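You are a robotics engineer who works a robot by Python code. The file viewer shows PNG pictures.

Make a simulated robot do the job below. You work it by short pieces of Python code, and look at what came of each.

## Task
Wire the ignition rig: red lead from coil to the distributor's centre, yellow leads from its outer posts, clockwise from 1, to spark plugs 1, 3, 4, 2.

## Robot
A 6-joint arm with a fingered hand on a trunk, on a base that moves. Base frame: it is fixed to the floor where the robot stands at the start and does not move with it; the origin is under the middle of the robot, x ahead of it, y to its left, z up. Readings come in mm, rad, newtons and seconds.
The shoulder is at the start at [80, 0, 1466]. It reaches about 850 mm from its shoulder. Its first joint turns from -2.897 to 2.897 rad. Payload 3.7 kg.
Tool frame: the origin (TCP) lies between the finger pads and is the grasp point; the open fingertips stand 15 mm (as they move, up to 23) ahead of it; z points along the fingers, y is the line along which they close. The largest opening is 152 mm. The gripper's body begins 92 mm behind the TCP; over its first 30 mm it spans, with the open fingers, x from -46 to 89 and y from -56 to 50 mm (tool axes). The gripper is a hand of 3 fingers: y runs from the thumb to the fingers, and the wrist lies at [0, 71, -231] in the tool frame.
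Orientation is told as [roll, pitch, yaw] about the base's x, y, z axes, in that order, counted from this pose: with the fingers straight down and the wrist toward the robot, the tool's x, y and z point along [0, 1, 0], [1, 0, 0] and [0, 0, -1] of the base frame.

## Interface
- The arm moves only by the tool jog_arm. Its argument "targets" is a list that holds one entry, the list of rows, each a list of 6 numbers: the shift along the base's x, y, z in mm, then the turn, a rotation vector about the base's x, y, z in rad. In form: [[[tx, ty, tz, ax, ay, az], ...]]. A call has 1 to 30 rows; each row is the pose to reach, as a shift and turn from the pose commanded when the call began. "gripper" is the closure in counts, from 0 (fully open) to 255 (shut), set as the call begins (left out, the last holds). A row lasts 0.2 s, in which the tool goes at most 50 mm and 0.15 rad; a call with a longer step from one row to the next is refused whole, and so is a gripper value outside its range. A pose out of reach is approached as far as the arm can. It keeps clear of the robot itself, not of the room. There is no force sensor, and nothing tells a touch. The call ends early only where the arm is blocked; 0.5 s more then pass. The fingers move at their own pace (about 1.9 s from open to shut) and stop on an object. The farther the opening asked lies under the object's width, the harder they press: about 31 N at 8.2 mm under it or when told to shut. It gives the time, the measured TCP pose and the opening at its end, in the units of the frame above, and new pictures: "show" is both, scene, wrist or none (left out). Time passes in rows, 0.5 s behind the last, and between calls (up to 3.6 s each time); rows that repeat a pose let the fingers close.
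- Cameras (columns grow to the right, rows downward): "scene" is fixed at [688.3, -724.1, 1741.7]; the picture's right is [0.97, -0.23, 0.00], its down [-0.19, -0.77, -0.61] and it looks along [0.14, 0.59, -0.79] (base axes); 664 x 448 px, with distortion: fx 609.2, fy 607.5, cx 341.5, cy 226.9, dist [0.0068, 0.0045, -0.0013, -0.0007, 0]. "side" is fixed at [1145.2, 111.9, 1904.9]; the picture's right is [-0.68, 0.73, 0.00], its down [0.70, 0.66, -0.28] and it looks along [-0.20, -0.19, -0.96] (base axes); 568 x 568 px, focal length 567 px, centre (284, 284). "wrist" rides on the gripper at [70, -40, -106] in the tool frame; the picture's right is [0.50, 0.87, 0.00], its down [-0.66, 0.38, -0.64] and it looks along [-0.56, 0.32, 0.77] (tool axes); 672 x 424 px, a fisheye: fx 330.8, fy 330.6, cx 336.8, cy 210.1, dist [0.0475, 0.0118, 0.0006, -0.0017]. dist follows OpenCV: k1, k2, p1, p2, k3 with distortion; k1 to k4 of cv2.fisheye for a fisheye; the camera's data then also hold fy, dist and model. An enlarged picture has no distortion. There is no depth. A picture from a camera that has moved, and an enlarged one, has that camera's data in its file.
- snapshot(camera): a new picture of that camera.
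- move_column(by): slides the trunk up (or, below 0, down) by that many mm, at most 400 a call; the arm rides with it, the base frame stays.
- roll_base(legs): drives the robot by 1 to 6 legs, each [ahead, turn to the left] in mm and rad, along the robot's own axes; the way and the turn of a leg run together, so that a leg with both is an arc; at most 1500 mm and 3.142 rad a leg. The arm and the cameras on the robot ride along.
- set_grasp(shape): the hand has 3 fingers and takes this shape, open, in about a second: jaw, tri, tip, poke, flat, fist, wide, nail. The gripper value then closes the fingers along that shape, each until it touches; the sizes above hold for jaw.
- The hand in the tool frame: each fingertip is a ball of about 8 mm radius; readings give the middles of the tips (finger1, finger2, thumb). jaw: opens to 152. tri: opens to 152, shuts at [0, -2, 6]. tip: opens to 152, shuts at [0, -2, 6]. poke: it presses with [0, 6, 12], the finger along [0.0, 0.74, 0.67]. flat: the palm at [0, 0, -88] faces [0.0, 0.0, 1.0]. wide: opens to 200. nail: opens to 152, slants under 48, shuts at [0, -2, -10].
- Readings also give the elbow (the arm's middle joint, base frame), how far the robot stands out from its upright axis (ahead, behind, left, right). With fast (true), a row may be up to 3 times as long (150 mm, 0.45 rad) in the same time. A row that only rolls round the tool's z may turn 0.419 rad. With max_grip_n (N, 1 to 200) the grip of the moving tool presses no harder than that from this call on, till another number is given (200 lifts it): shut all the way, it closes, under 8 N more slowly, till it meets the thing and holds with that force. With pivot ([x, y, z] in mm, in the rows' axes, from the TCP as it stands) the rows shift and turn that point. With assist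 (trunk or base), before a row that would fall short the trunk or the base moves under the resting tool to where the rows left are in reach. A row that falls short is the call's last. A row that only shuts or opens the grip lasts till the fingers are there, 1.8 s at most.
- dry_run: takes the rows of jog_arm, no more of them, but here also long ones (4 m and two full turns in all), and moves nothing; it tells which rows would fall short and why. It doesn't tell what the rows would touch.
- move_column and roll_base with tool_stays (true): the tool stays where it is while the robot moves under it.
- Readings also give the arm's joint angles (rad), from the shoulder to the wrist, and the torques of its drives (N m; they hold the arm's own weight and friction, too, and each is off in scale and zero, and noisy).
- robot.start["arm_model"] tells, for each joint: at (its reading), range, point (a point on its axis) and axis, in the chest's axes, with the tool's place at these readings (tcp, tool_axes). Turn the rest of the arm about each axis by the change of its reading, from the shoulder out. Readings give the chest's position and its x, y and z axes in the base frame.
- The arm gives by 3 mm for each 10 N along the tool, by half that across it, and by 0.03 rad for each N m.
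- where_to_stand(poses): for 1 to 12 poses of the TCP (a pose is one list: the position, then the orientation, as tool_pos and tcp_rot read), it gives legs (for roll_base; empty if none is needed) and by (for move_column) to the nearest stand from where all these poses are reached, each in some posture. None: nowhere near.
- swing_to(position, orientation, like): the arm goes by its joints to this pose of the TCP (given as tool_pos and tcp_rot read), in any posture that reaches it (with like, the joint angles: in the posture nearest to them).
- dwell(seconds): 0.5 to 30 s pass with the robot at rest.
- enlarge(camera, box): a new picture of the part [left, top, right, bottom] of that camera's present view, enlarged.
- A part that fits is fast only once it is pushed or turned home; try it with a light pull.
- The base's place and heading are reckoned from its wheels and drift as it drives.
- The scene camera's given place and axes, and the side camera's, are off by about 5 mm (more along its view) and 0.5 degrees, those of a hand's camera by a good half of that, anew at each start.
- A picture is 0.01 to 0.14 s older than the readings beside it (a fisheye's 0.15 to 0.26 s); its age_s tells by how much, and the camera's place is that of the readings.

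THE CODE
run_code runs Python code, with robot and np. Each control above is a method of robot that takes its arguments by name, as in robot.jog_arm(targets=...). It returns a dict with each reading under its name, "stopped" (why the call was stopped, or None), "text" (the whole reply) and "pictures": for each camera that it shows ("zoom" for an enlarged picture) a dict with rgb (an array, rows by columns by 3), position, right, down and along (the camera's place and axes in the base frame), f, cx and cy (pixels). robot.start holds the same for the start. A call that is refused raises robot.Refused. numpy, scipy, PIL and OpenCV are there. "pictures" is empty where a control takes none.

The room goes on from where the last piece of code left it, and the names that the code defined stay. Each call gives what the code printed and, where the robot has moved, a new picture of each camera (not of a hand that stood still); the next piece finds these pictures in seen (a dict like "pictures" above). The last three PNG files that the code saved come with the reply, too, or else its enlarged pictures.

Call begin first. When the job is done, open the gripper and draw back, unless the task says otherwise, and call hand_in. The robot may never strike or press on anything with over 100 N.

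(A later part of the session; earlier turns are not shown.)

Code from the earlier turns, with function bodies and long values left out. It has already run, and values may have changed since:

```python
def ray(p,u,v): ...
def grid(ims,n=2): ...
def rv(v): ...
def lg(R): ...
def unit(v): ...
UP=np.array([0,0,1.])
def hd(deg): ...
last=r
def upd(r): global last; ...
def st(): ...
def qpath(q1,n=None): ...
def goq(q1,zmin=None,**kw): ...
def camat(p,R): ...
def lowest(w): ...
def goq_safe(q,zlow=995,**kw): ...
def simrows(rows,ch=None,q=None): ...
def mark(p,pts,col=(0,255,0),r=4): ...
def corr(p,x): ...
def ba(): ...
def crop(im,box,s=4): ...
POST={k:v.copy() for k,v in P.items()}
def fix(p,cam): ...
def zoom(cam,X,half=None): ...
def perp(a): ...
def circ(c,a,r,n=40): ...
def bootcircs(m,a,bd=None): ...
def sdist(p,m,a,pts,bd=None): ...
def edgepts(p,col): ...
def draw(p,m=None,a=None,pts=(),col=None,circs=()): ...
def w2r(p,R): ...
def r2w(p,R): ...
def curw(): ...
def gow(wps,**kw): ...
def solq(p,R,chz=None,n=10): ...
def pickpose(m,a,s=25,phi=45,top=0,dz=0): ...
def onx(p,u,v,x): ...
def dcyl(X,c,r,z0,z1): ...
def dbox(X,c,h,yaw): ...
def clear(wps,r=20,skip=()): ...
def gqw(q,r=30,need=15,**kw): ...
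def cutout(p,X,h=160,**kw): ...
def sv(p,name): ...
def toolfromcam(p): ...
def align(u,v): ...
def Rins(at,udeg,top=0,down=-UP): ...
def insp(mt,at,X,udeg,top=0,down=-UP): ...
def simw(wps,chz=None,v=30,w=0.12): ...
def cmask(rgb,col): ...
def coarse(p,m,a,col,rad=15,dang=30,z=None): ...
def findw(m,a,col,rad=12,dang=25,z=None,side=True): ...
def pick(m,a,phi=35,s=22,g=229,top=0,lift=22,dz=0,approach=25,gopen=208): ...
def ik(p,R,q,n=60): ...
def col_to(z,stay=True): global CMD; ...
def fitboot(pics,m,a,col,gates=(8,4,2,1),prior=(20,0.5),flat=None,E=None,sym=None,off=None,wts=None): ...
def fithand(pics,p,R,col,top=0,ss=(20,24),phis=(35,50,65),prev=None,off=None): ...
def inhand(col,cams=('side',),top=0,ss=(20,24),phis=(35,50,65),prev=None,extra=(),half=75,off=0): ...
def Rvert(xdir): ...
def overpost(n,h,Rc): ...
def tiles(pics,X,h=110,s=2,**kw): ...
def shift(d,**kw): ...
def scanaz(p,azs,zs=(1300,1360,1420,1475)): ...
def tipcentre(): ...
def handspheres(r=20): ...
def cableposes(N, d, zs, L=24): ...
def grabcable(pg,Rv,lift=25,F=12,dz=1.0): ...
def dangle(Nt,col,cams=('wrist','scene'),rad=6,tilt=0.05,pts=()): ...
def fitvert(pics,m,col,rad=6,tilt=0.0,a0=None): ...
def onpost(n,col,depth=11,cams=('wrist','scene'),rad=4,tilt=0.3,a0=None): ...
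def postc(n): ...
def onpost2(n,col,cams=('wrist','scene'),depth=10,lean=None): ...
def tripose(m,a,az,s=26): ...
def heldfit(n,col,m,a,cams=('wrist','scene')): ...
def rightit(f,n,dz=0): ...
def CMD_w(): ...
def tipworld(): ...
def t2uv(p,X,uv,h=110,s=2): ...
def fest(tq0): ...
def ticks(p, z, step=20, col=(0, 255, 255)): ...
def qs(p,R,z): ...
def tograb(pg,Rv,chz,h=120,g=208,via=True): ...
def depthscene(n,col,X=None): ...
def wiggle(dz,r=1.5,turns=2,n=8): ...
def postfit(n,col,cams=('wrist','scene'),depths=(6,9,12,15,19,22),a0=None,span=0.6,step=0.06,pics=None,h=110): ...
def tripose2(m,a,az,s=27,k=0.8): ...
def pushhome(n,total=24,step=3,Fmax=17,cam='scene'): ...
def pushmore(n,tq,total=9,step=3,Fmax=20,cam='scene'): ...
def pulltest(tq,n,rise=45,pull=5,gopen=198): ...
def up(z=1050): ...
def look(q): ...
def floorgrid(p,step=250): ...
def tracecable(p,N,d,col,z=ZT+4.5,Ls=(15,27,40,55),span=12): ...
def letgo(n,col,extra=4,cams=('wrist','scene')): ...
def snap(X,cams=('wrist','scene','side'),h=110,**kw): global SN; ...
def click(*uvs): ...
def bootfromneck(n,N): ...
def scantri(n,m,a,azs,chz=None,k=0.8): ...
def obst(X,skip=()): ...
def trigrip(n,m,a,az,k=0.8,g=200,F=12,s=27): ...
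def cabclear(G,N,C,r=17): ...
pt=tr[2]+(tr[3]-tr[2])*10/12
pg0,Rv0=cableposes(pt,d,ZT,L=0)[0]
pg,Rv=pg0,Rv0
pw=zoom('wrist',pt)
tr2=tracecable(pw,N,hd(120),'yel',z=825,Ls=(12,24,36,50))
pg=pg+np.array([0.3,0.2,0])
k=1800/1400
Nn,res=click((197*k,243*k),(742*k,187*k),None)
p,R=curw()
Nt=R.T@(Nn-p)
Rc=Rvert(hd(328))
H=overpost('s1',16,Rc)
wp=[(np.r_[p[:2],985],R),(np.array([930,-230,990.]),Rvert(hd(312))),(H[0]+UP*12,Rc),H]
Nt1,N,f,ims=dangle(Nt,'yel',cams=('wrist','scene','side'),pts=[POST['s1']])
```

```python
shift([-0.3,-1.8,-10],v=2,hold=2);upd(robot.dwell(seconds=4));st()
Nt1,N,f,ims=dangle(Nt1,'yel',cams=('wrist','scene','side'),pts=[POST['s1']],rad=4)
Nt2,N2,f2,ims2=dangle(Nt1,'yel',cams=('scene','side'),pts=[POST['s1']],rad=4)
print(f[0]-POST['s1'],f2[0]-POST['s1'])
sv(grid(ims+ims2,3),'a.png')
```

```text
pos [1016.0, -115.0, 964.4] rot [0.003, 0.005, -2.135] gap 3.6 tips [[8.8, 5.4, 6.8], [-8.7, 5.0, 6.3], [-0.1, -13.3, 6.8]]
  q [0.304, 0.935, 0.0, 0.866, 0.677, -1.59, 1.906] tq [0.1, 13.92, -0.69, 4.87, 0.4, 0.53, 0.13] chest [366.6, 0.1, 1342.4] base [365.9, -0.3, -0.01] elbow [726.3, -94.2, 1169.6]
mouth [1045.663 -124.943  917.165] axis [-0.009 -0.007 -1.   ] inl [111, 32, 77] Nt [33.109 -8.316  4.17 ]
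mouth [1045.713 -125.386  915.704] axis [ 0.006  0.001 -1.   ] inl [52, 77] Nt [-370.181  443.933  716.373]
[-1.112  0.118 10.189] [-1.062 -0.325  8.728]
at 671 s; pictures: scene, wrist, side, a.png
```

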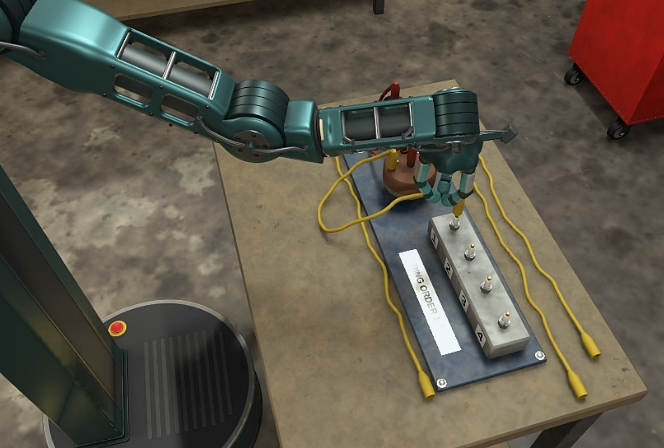

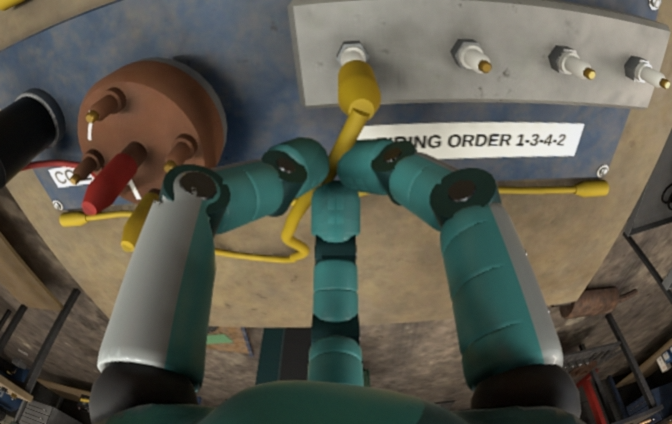

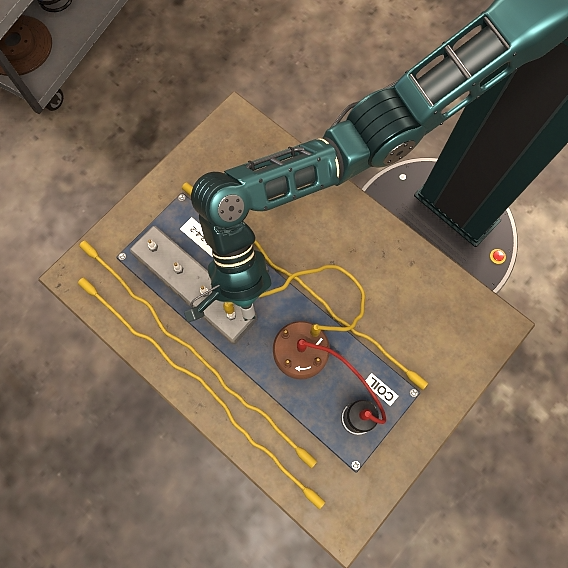

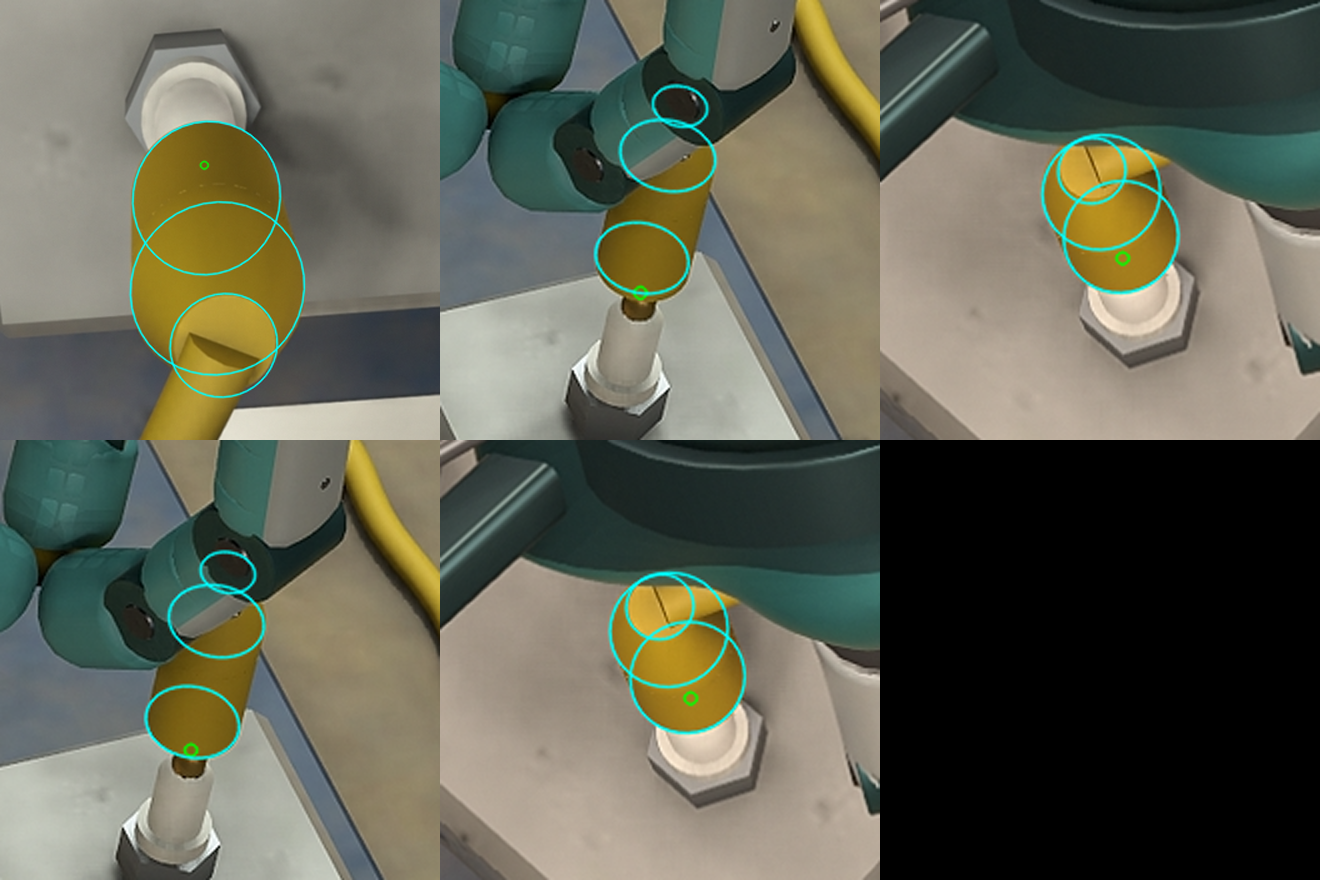

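```python
shift([1.0,0.2,-5],v=1,hold=2);upd(robot.dwell(seconds=2))
ims=[]
for dz in (-7,-4,-4):
    shift([0,0,dz],v=1,hold=2);st()
    ims+=snap(POST['s1']+UP*12,h=100,pts=[POST['s1']])
sv(grid(ims,3),'a.png')
```

```text
pos [1015.8, -112.1, 952.4] rot [0.003, 0.005, -2.135] gap 3.4 tips [[8.6, 5.5, 6.5], [-8.7, 5.0, 6.3], [-0.1, -13.3, 6.8]]
  q [0.304, 0.935, 0.0, 0.82, 0.677, -1.555, 1.878] tq [-0.27, 13.36, -0.44, 5.11, 0.37, 0.49, 0.12] chest [366.6, 0.2, 1342.4] base [365.9, -0.3, -0.01] elbow [726.4, -89.9, 1167.6]
pos [1016.6, -114.7, 947.1] rot [0.003, 0.005, -2.135] gap 3.4 tips [[9.0, 5.4, 6.2], [-8.7, 5.0, 6.3], [-0.1, -13.3, 6.8]]
  q [0.304, 0.937, 0.0, 0.801, 0.677, -1.541, 1.866] tq [0.1, 14.14, -0.37, 5.01, 0.35, 0.45, 0.1] chest [366.6, 0.1, 1342.4] base [365.9, -0.3, -0.01] elbow [728.1, -92.9, 1169.6]
pos [1016.7, -115.4, 943.6] rot [0.003, 0.005, -2.135] gap 3.4 tips [[9.0, 5.4, 6.2], [-9.1, 4.6, 6.6], [-0.1, -13.3, 6.8]]
  q [0.305, 0.934, 0.0, 0.796, 0.677, -1.534, 1.861] tq [-0.04, 13.48, -0.34, 4.79, 0.35, 0.4, 0.12] chest [366.4, 0.2, 1342.4] base [365.9, -0.3, -0.01] elbow [729.9, -94.2, 1166.6]
at 680 s; pictures: scene, wrist, side, a.png
```

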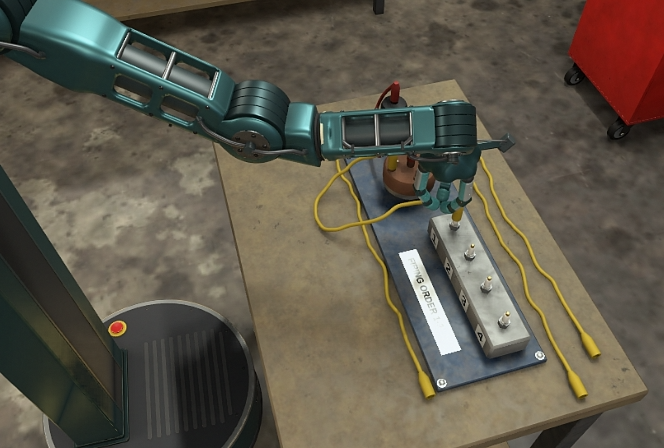

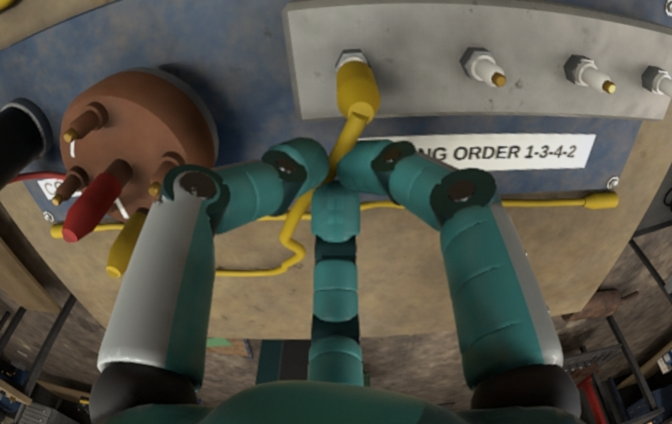

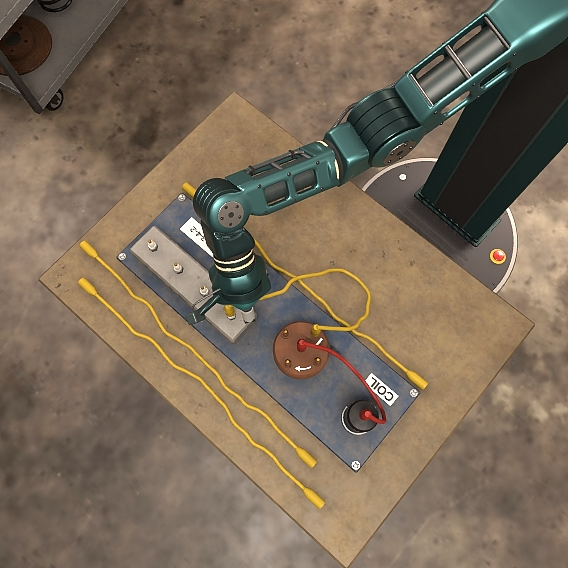

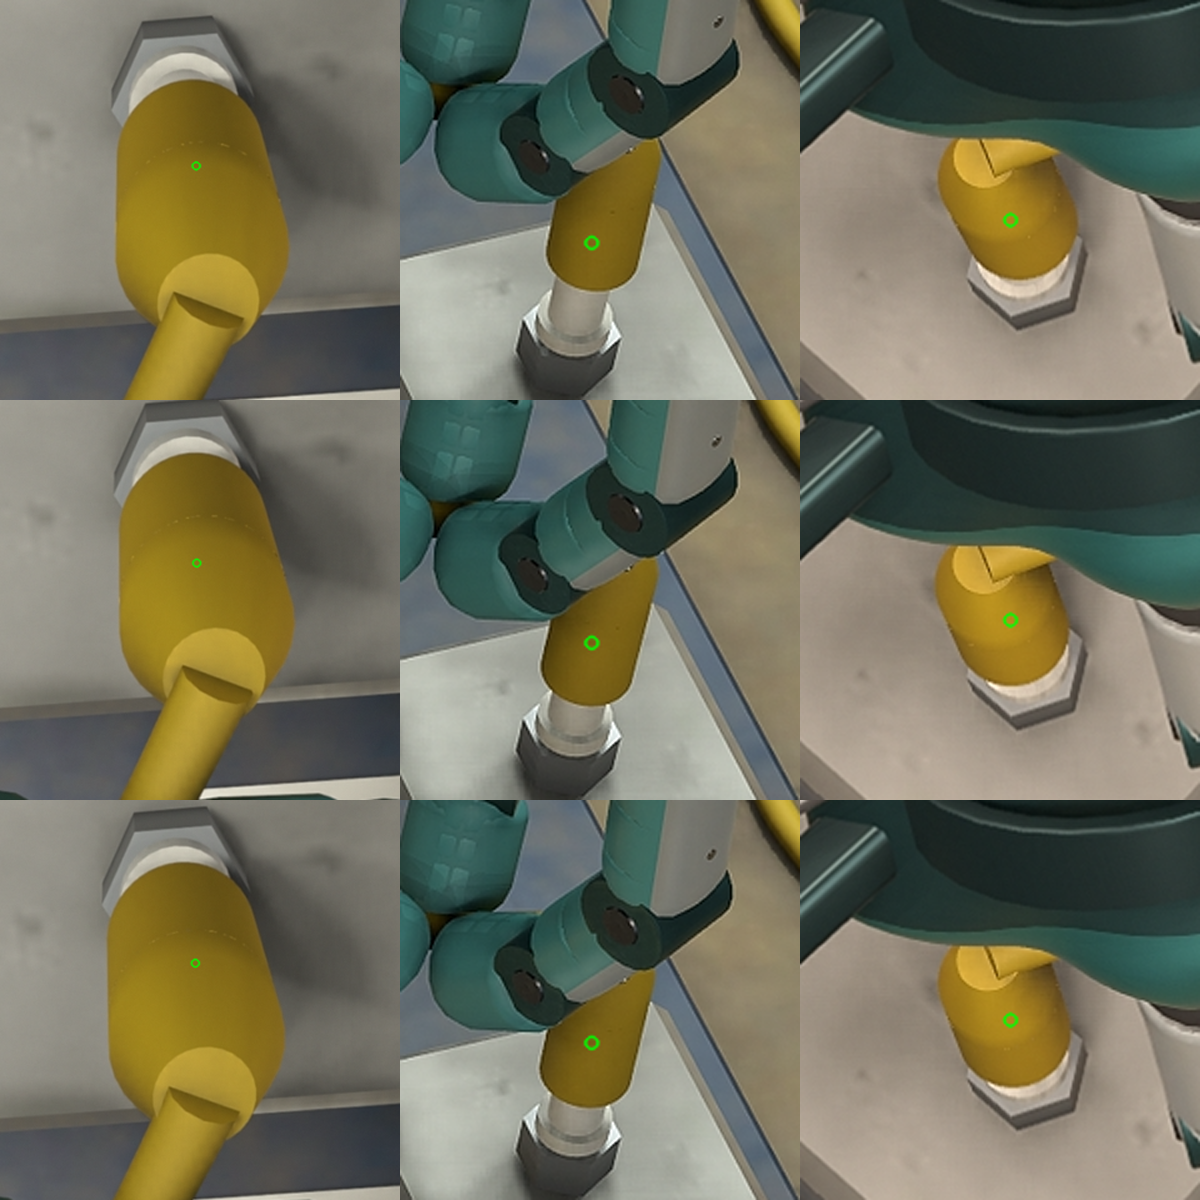

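```python
print(depthscene('s1','yel')[:2])
p,R=CMD_w();wp=[]
for i,t in enumerate(np.linspace(0,2*np.pi,9)[1:]):
    wp.append((p+np.array([np.cos(t)-1,np.sin(t),0])*0+np.array([np.cos(t),np.sin(t),0])*1.5*(i<7)-UP*(0.6*(i+1)),R))
gow(wp,v=2,usecmd=True,hold=2);st()
print(depthscene('s1','yel')[:2])
ims=snap(POST['s1']+UP*12,h=100,pts=[POST['s1']])
sv(grid(ims,3),'a.png')
```

```text
(np.float64(8.5), 0)
pos [1016.2, -117.0, 941.3] rot [0.003, 0.005, -2.135] gap 3.4 tips [[8.3, 4.4, 6.5], [-9.1, 4.6, 6.6], [-0.1, -13.3, 6.8]]
  q [0.307, 0.935, 0.0, 0.775, 0.679, -1.522, 1.847] tq [-0.12, 13.46, -0.5, 4.94, 0.34, 0.45, 0.15] chest [366.4, 0.2, 1342.4] base [365.9, -0.3, -0.01] elbow [727.8, -95.3, 1169.8]
(np.float64(9.5), 0)
at 682 s; pictures: scene, wrist, side, a.png
```

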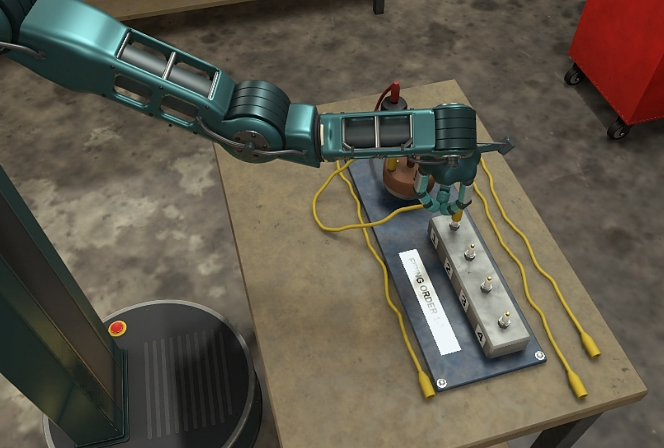

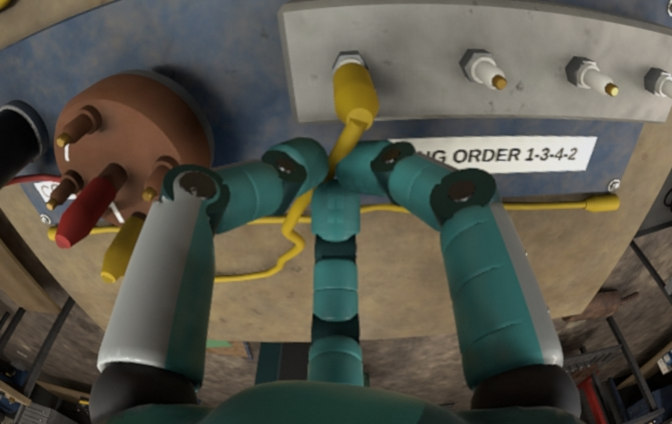

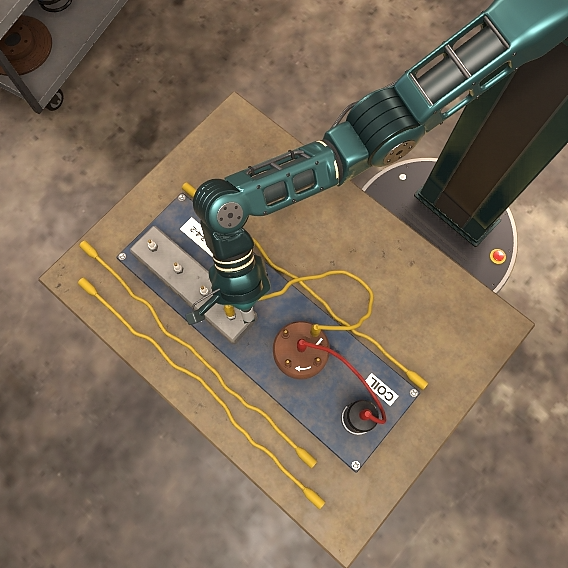

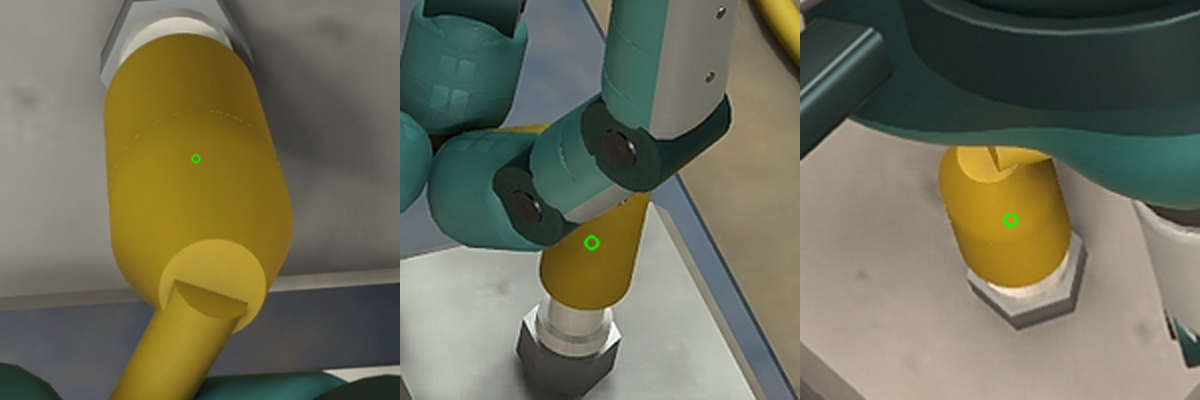

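```python
shift([0,0,0],gripper=205,hold=4)
shift([0,0,34],v=5,hold=2);upd(robot.dwell(seconds=1));st()
ims=snap(POST['s1']+UP*15,h=110,pts=[POST['s1']])
sv(grid(ims,3),'a.png')
```

```text
pos [1015.5, -115.2, 974.4] rot [0.001, 0.005, -2.135] gap 30.1 tips [[21.3, 12.4, 5.3], [-19.7, 11.8, 5.3], [-0.1, -22.6, 6.1]]
  q [0.307, 0.946, 0.0, 0.883, 0.679, -1.614, 1.922] tq [-0.03, 13.91, -0.57, 4.9, 0.31, 0.55, 0.06] chest [366.5, 0.2, 1342.4] base [365.9, -0.3, -0.01] elbow [726.1, -95.4, 1170.5]
at 687 s; pictures: scene, wrist, side, a.png
```

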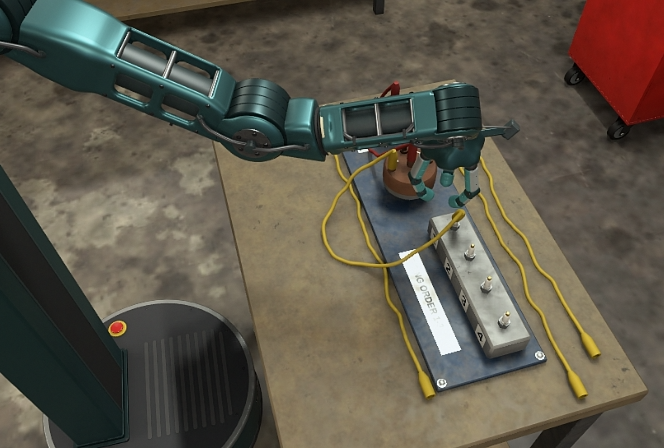

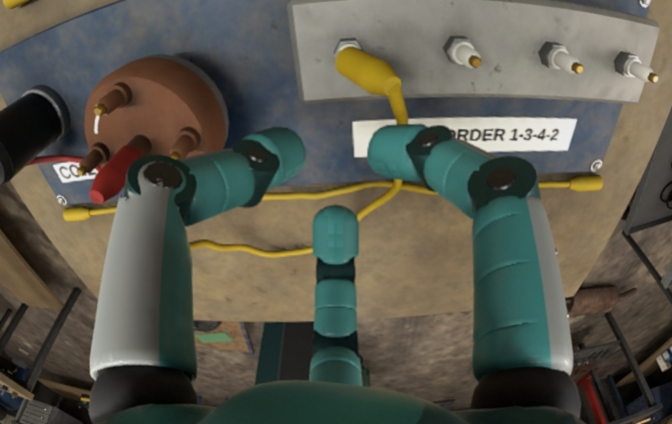

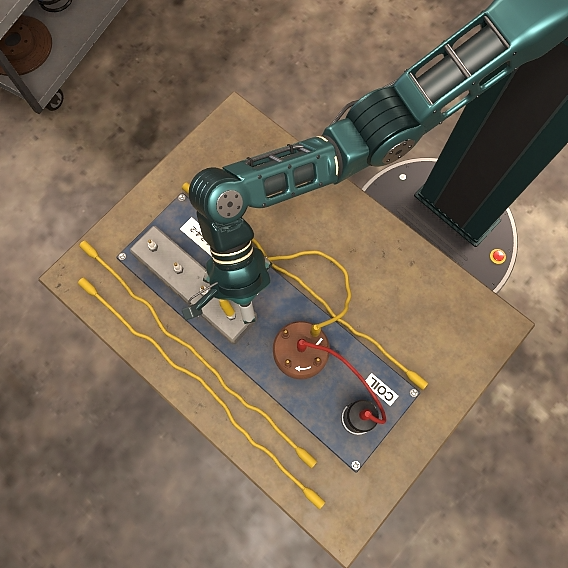

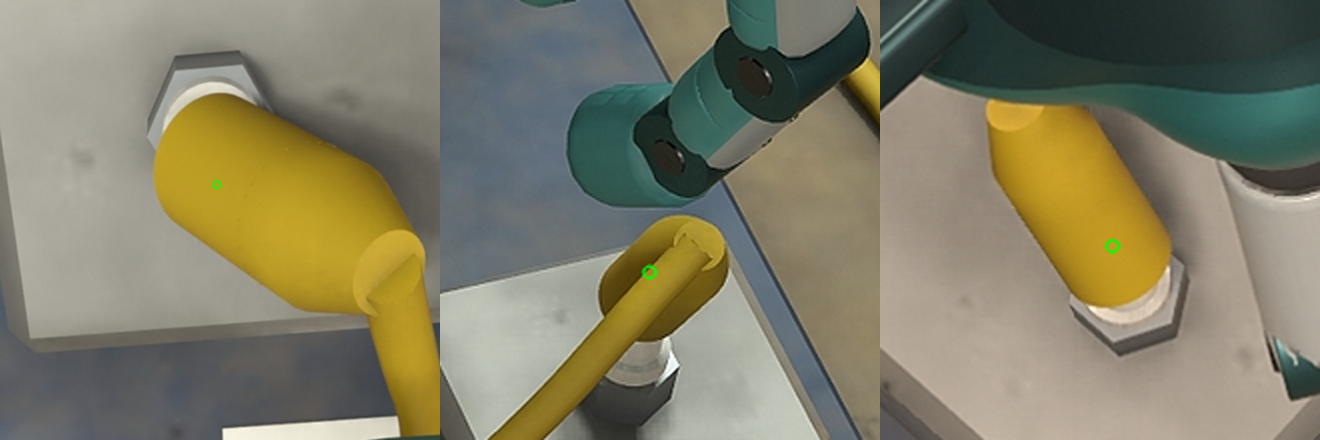

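```python
N,res=click((388,273),(700,244),(1015,112));print(N,res)
m,a=bootfromneck('s1',N);print(m-POST['s1'],a,np.degrees(np.arccos(-a[2])))
def cabdir(N,uvs,L=34):
    # direction of the end segment from image points (tile px) on the cable in >=2 cameras: intersect the planes
    pics,X,h=SN;ns=[];ds=[]
    for p,uv in zip(pics,uvs):
        if uv is None: continue
        o,d=ray(p,*t2uv(p,X,(uv[0]%(4*h),uv[1]%(4*h)),h));e=unit(N-o);ns.append(unit(np.cross(e,d)));ds.append(d-e*(d@e))
    v=np.linalg.svd(np.array(ns))[2][-1]
    if v@ds[0]<0: v=-v
    print('cable az',np.degrees(np.arctan2(v[1],v[0]))%360,'elev',np.degrees(np.arcsin(v[2])),'cond',np.linalg.norm(np.cross(ns[0],ns[1])))
    return N+v*L
C=cabdir(N,[(420,425),(600,348),None])
for az in range(210,345,10):
    G=tripose2(m,a,az);print(az,cabclear(G,N,C),qs(*G,1342),clear([(G[0]-a*20,G[1]),G],23,skip=('s1',))[:1],qs(POST['s1']-UP*10,align(a,-UP)@G[1],1342))
sv(np.hstack(tiles(SN[0],SN[1],h=110,m=m,a=a,pts=[C])),'a.png')
```

```text
[1045.128 -142.712  936.643] [0.3, 0.0, 0.3]
[ 0.     0.    -7.856] [ 0.04   0.425 -0.904] 25.28863625114
cable az 198.98841729620892 elev -40.01358162221936 cond 0.47400252105562646
210 -1.9 [(0.36, -2.25)] [(18.5, 's2')] []
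220 -5.2 [(0.54, -2.46)] [(23.0, 's2')] [(0.5, -2.18)]
230 -8.7 [(0.34, -2.66)] [(28.2, 's2')] [(0.58, -2.42)]
240 -11.6 [(0.12, -2.88)] [(33.5, 's2')] [(0.34, -2.66)]
250 -11.2 [] [(31.6, 's2')] [(0.1, -2.9)]
260 -8.1 [(0.06, 2.94)] [(26.3, 's2')] []
270 -4.7 [(0.31, 2.69)] [(21.3, 's2')] [(0.1, 2.9)]
280 -1.6 [(0.35, 2.4)] [(16.9, 's2')] [(0.34, 2.66)]
290 1.3 [] [(13.6, 's2')] [(0.56, 2.44)]
300 3.6 [] [(12.1, 's2')] [(0.56, 2.21)]
310 3.7 [] [(12.5, 's2')] [(0.33, 1.97)]
320 1.1 [] [(14.8, 's2')] []
330 -1.9 [] [(18.5, 's2')] []
340 -5.2 [] [(23.0, 's2')] []
at 687 s; pictures: a.png
```

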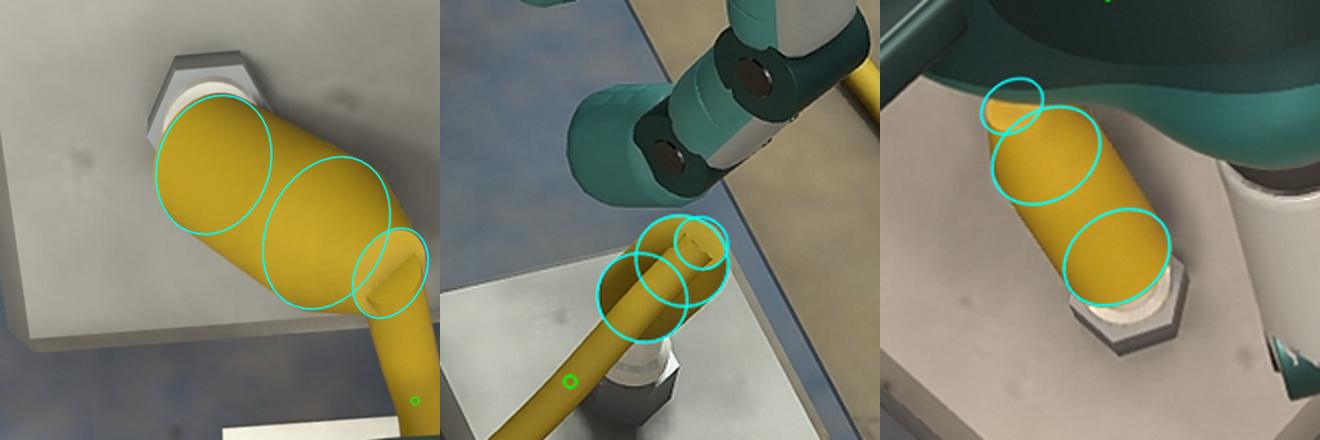

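```python
for k in (0.8,0.6,0.4):
  for az in (290,297,305):
    G=tripose2(m,a,az,k=k)
    print(k,az,cabclear(G,N,C),[(z,qs(*G,z),qs(G[0]-a*33,G[1],z),qs(POST['s1']-UP*10,Rvert(hd(az)),z)) for z in (1250,1280,1310)])
print(last['trunk travel left (down, up)'])
```

```text
0.8 290 1.3 [(1250, [(0.53, 2.48)], [(0.5, 2.5)], [(0.46, 2.54)]), (1280, [], [(0.57, 2.43)], [(0.5, 2.5)]), (1310, [(0.41, 2.28)], [(0.51, 2.34)], [])]
0.8 297 2.9 [(1250, [(0.6, 2.32)], [(0.6, 2.34)], [(0.59, 2.41)]), (1280, [(0.45, 2.22)], [(0.5, 2.26)], [(0.64, 2.36)]), (1310, [], [(0.23, 2.1)], [(0.69, 2.31)])]
0.8 305 4.6 [(1250, [(0.41, 2.11)], [(0.42, 2.14)], [(0.62, 2.26)]), (1280, [], [], [(0.7, 2.21)]), (1310, [], [], [(0.6, 2.14)])]
0.6 290 0.6 [(1250, [(0.49, 2.51)], [(0.47, 2.53)], []), (1280, [], [(0.53, 2.47)], [(0.5, 2.5)]), (1310, [(0.59, 2.37)], [(0.6, 2.41)], [(0.55, 2.46)])]
0.6 297 2.2 [(1250, [(0.63, 2.36)], [(0.58, 2.39)], [(0.59, 2.41)]), (1280, [(0.62, 2.29)], [(0.64, 2.32)], []), (1310, [(0.46, 2.19)], [(0.54, 2.24)], [(0.69, 2.31)])]
0.6 305 3.9 [(1250, [(0.59, 2.19)], [(0.55, 2.21)], [(0.62, 2.26)]), (1280, [], [(0.5, 2.14)], [(0.7, 2.21)]), (1310, [], [(0.14, 1.94), (0.25, 1.99)], [(0.6, 2.14)])]
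0.4 290 -0.1 [(1250, [], [(0.46, 2.54)], [(0.46, 2.54)]), (1280, [(0.52, 2.48)], [(0.5, 2.5)], [(0.5, 2.5)]), (1310, [(0.58, 2.42)], [(0.56, 2.45)], [(0.55, 2.46)])]
0.4 297 1.6 [(1250, [(0.61, 2.39)], [(0.55, 2.41)], [(0.59, 2.41)]), (1280, [(0.67, 2.34)], [(0.62, 2.36)], [(0.64, 2.36)]), (1310, [(0.61, 2.26)], [(0.67, 2.3)], [(0.69, 2.31)])]
0.4 305 3.2 [(1250, [(0.58, 2.23)], [(0.53, 2.25)], [(0.62, 2.26)]), (1280, [], [(0.59, 2.19)], [(0.7, 2.21)]), (1310, [(0.45, 2.07)], [(0.53, 2.12)], [(0.6, 2.14)])]
[-701.0, 139.0]
at 687 s; pictures: none, as the robot has not moved
```

```python
p,R=curw()
gow([(np.array([1040,-140,985.]),Rvert(hd(300)))],v=8,w=0.1,hold=0)
col_to(1265,stay=True);st()
def trigrip2(n,m,a,az,k=0.7,g=200,F=12,s=27):
    G=tripose2(m,a,az,s=s,k=k);pre=(G[0]-a*33,G[1])
    p,R=curw();top=(np.r_[pre[0][:2],max(p[2],pre[0][2]+4)],pre[1])
    print(simw([top,pre,G])[0][:2])
    gow([top,pre],v=8,w=0.08,hold=1,gripper=g)
    gow([G],v=4,hold=2,usecmd=True)
    print('at',curw()[0]-G[0])
    return snap(m-a*20,('wrist','scene'),h=130,m=m,a=a)
i1=trigrip2('s1',m,a,300,k=0.65);st()
sv(grid(i1,2),'a.png')
```

```text
pos [1039.9, -140.4, 982.9] rot [-0.006, 0.0, -2.612] gap 29.6 tips [[21.3, 12.4, 5.3], [-19.7, 11.8, 5.3], [-0.1, -22.6, 6.1]]
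  q [0.307, 1.044, 0.0, 1.009, 0.506, -1.55, 2.417] tq [-0.07, 13.98, -0.67, 4.71, 0.18, 0.91, 0.0] chest [366.2, 0.5, 1266.2] base [365.9, -0.3, -0.01] elbow [743.7, -97.8, 1127.2]
(True, 0.4885404260272068)
at [ 0.575 -1.01   0.89 ]
pos [1046.2, -138.4, 927.3] rot [-0.228, 0.162, -2.639] gap 32.8 tips [[20.8, 11.2, 6.7], [-21.0, 12.7, 6.2], [0.4, -24.8, 6.1]]
  q [0.403, 1.075, 0.0, 0.639, 0.81, -1.342, 2.251] tq [0.29, 14.23, -0.66, 5.24, 0.43, 0.51, 0.18] chest [366.2, 0.5, 1266.2] base [365.9, -0.3, -0.01] elbow [735.1, -125.4, 1136.1]
at 694 s; pictures: scene, wrist, side, a.png
```

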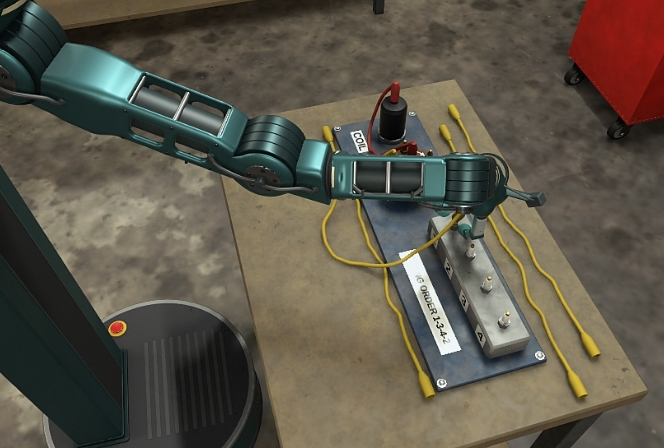

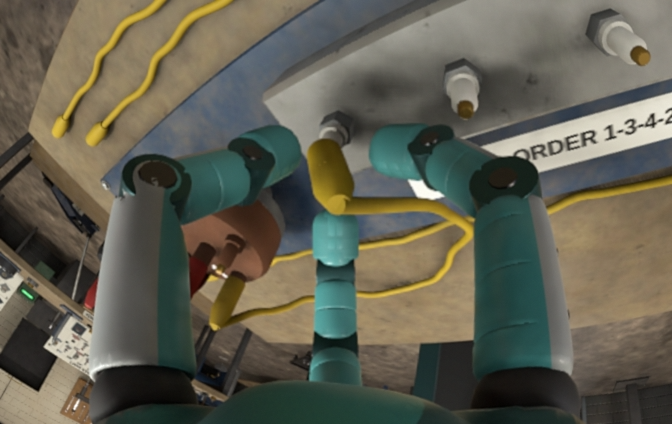

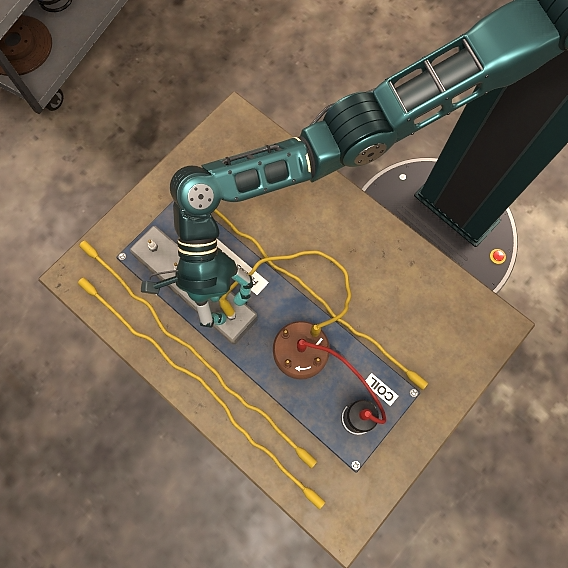

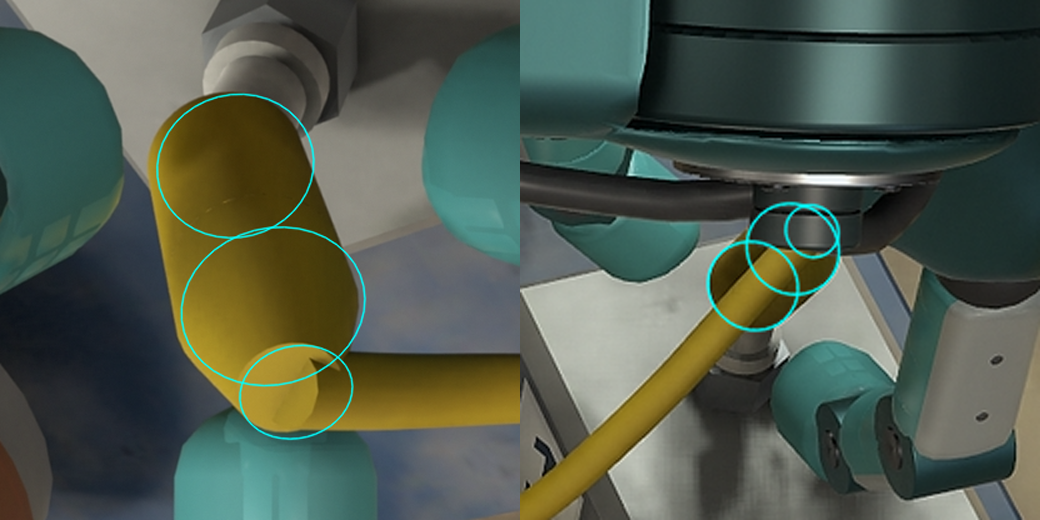

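```python
shift([0,0,0],gripper=235,max_grip_n=12,hold=5);st();print(tipcentre(),tipworld())
i2=snap(m-a*20,h=130)
sv(grid(i2,3),'a.png')
```

```text
pos [1046.1, -137.9, 927.0] rot [-0.228, 0.162, -2.639] gap 17.3 tips [[12.2, 6.9, 4.6], [-13.3, 8.1, 4.9], [0.5, -14.9, 4.7]]
  q [0.401, 1.075, 0.0, 0.641, 0.81, -1.342, 2.253] tq [0.21, 14.65, -0.5, 5.12, 0.31, 0.67, 0.0] chest [366.2, 0.6, 1266.2] base [365.9, -0.3, -0.01] elbow [735.1, -125.4, 1136.1]
(array([-0.908, -0.105,  0.   ]), np.float64(14.862111567579241)) (array([1045.8  , -136.48 ,  925.072]), np.float64(14.862111567579241))
at 696 s; pictures: scene, wrist, side, a.png
```

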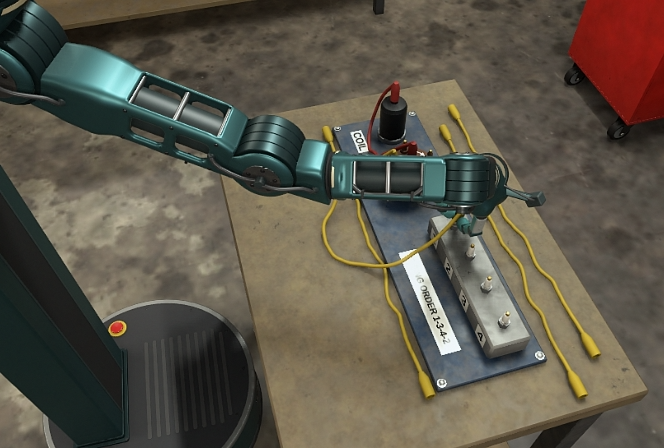

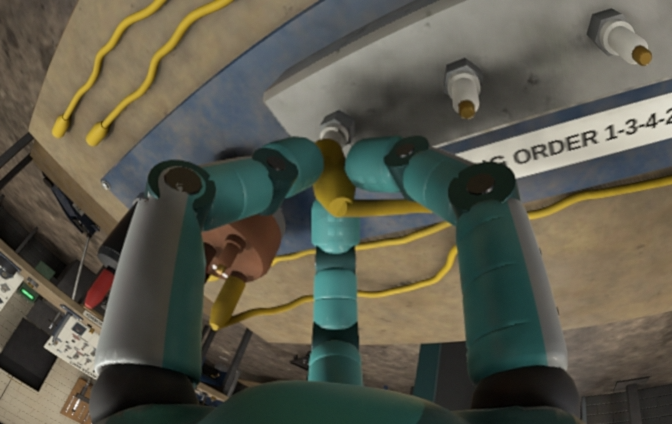

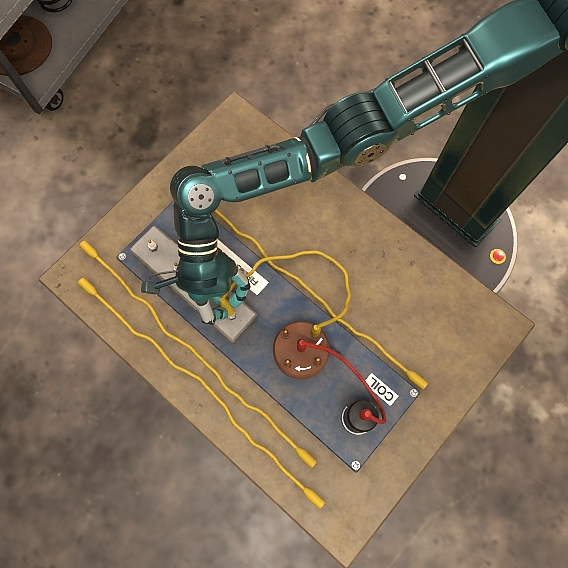

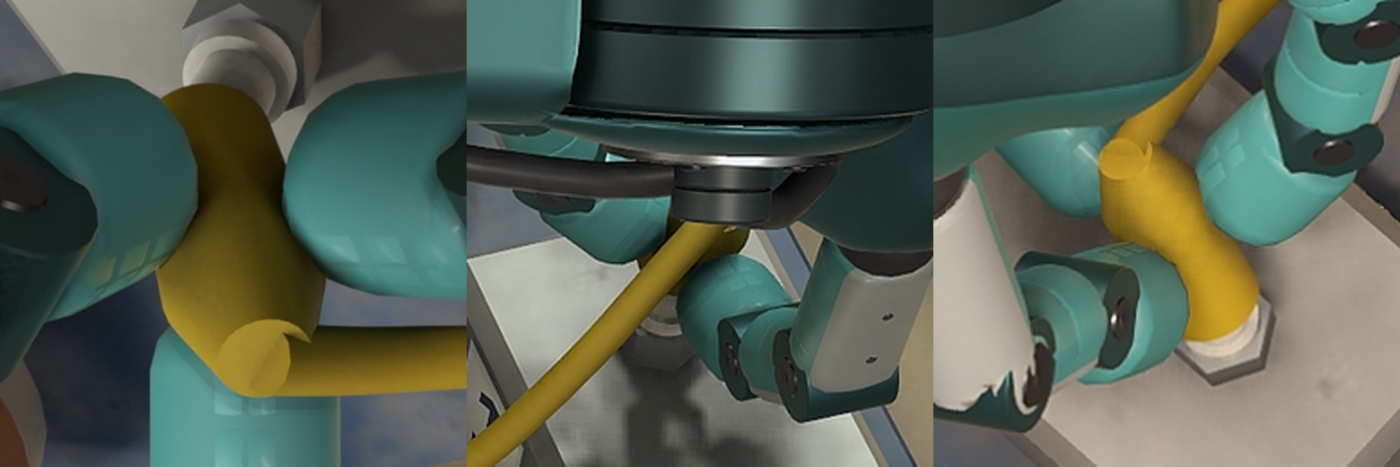

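```python
def rightit2(n,dz=-1,frac=1.0):
    tw,rr=tipworld();piv=POST[n]-UP*4.5;a=unit(piv-tw);p,R=CMD_w();pa,Ra=curw();off=pa-p
    Q=align(a,-UP);ctool=Ra.T@(tw-pa);wp=[]
    for s in np.linspace(0,1,11)[1:]:
        Rs=rv(lg(Q)*s*frac)@R;t=piv+rv(lg(Q)*s)@(tw-piv)+UP*dz*s
        wp.append((t-Rs@ctool-off*(1-s),Rs))
    print('tilt',np.degrees(np.arccos(-a[2])).round(1),'end tool z',wp[-1][1][:,2],simw(wp+[(wp[-1][0]-UP*32,wp[-1][1])])[0][:2],clear([(wp[-1][0]-UP*14,wp[-1][1])],15,skip=(n,)))
    return wp
wp=rightit2('s1',frac=0.85)
gow(wp,v=2,w=0.04,usecmd=True,hold=2);st();print(tipcentre(),tipworld()[0]-POST['s1'])
i2=snap(POST['s1']+UP*10,h=130,pts=[POST['s1']])
sv(grid(i2,3),'a.png')
```

```text
tilt 26.9 end tool z [-0.007 -0.112 -0.994] (True, 0.5961765519567026) [(28.1, 'block'), (32.1, 's2'), (59.6, 'p4')]
pos [1046.6, -124.3, 928.2] rot [0.098, -0.061, -2.628] gap 17.3 tips [[12.2, 6.9, 4.6], [-13.3, 8.1, 4.9], [0.5, -14.9, 4.7]]
  q [0.227, 0.96, 0.0, 0.986, 0.365, -1.412, 2.389] tq [0.07, 14.22, -0.45, 4.59, 0.06, 0.77, 0.03] chest [366.2, 0.6, 1266.2] base [365.9, -0.3, -0.01] elbow [735.9, -71.7, 1100.3]
(array([-0.908, -0.105,  0.   ]), np.float64(14.862111567579241)) [-0.543  1.34  18.91 ]
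at 699 s; pictures: scene, wrist, side, a.png
```

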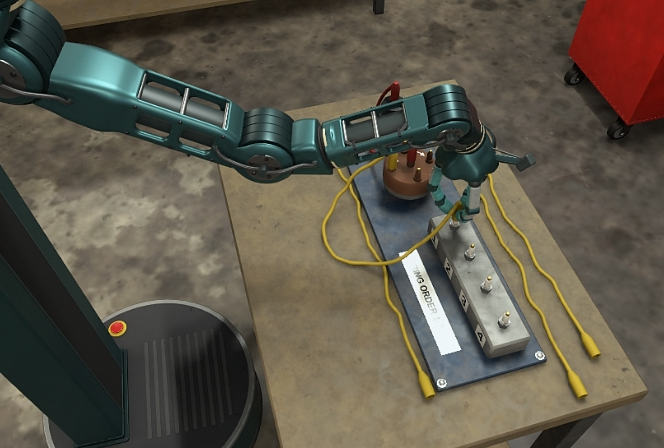

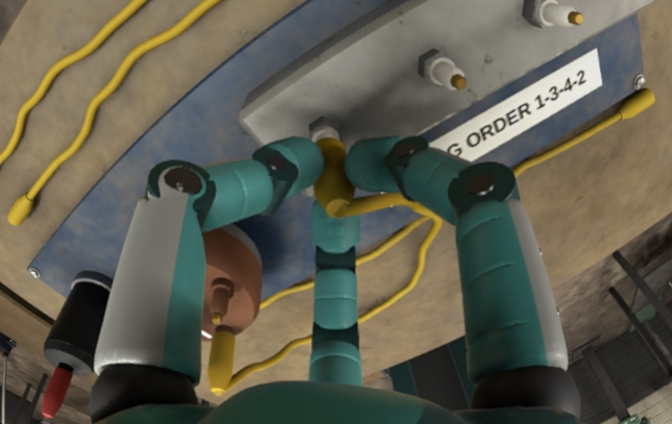

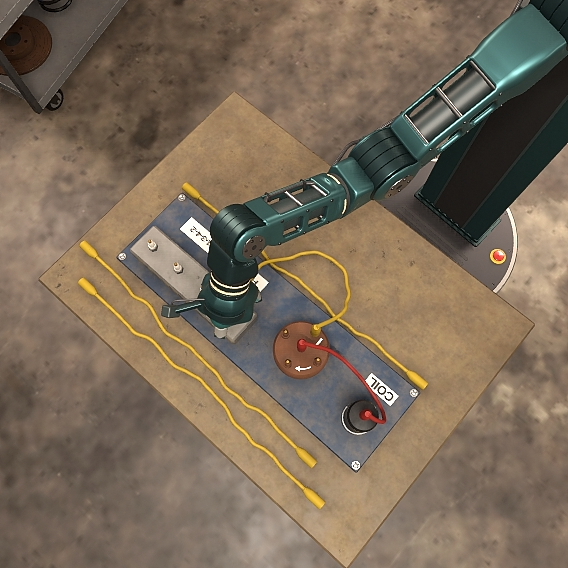

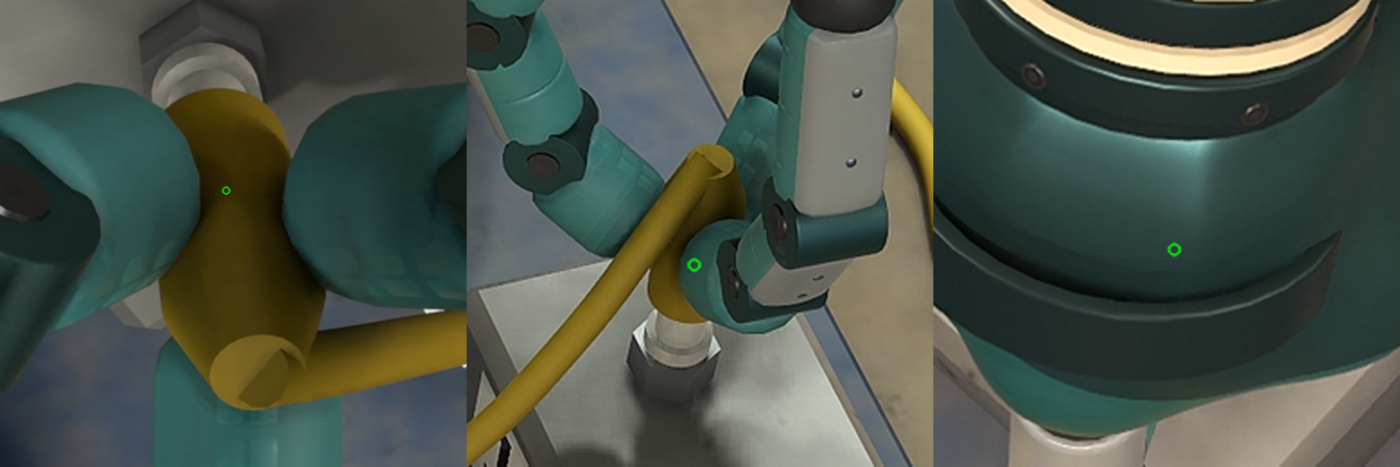

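```python
ims,tq=pushhome('s1',total=24,Fmax=15)
print(tipworld()[0]-POST['s1'],depthscene('s1','yel')[:2])
sv(grid(ims,4),'a.png')
```

```text
cmd -2.1 act -0.5 F 2.0 off 0.7 r 14.2
cmd -5.1 act -1.7 F 3.8 off 0.7 r 14.2
cmd -8.1 act -5.2 F 2.0 off 0.7 r 14.2
cmd -11.1 act -6.5 F 4.3 off 0.7 r 14.1
cmd -14.1 act -7.1 F 7.2 off 0.8 r 14.5
cmd -17.1 act -9.7 F 8.9 off 0.7 r 14.2
cmd -20.1 act -10.6 F 9.5 off 0.7 r 14.2
cmd -23.1 act -15.8 F 9.2 off 0.6 r 14.7
[2.42  2.114 3.503] (np.float64(22.0), 1)
at 710 s; pictures: scene, wrist, side, a.png
```

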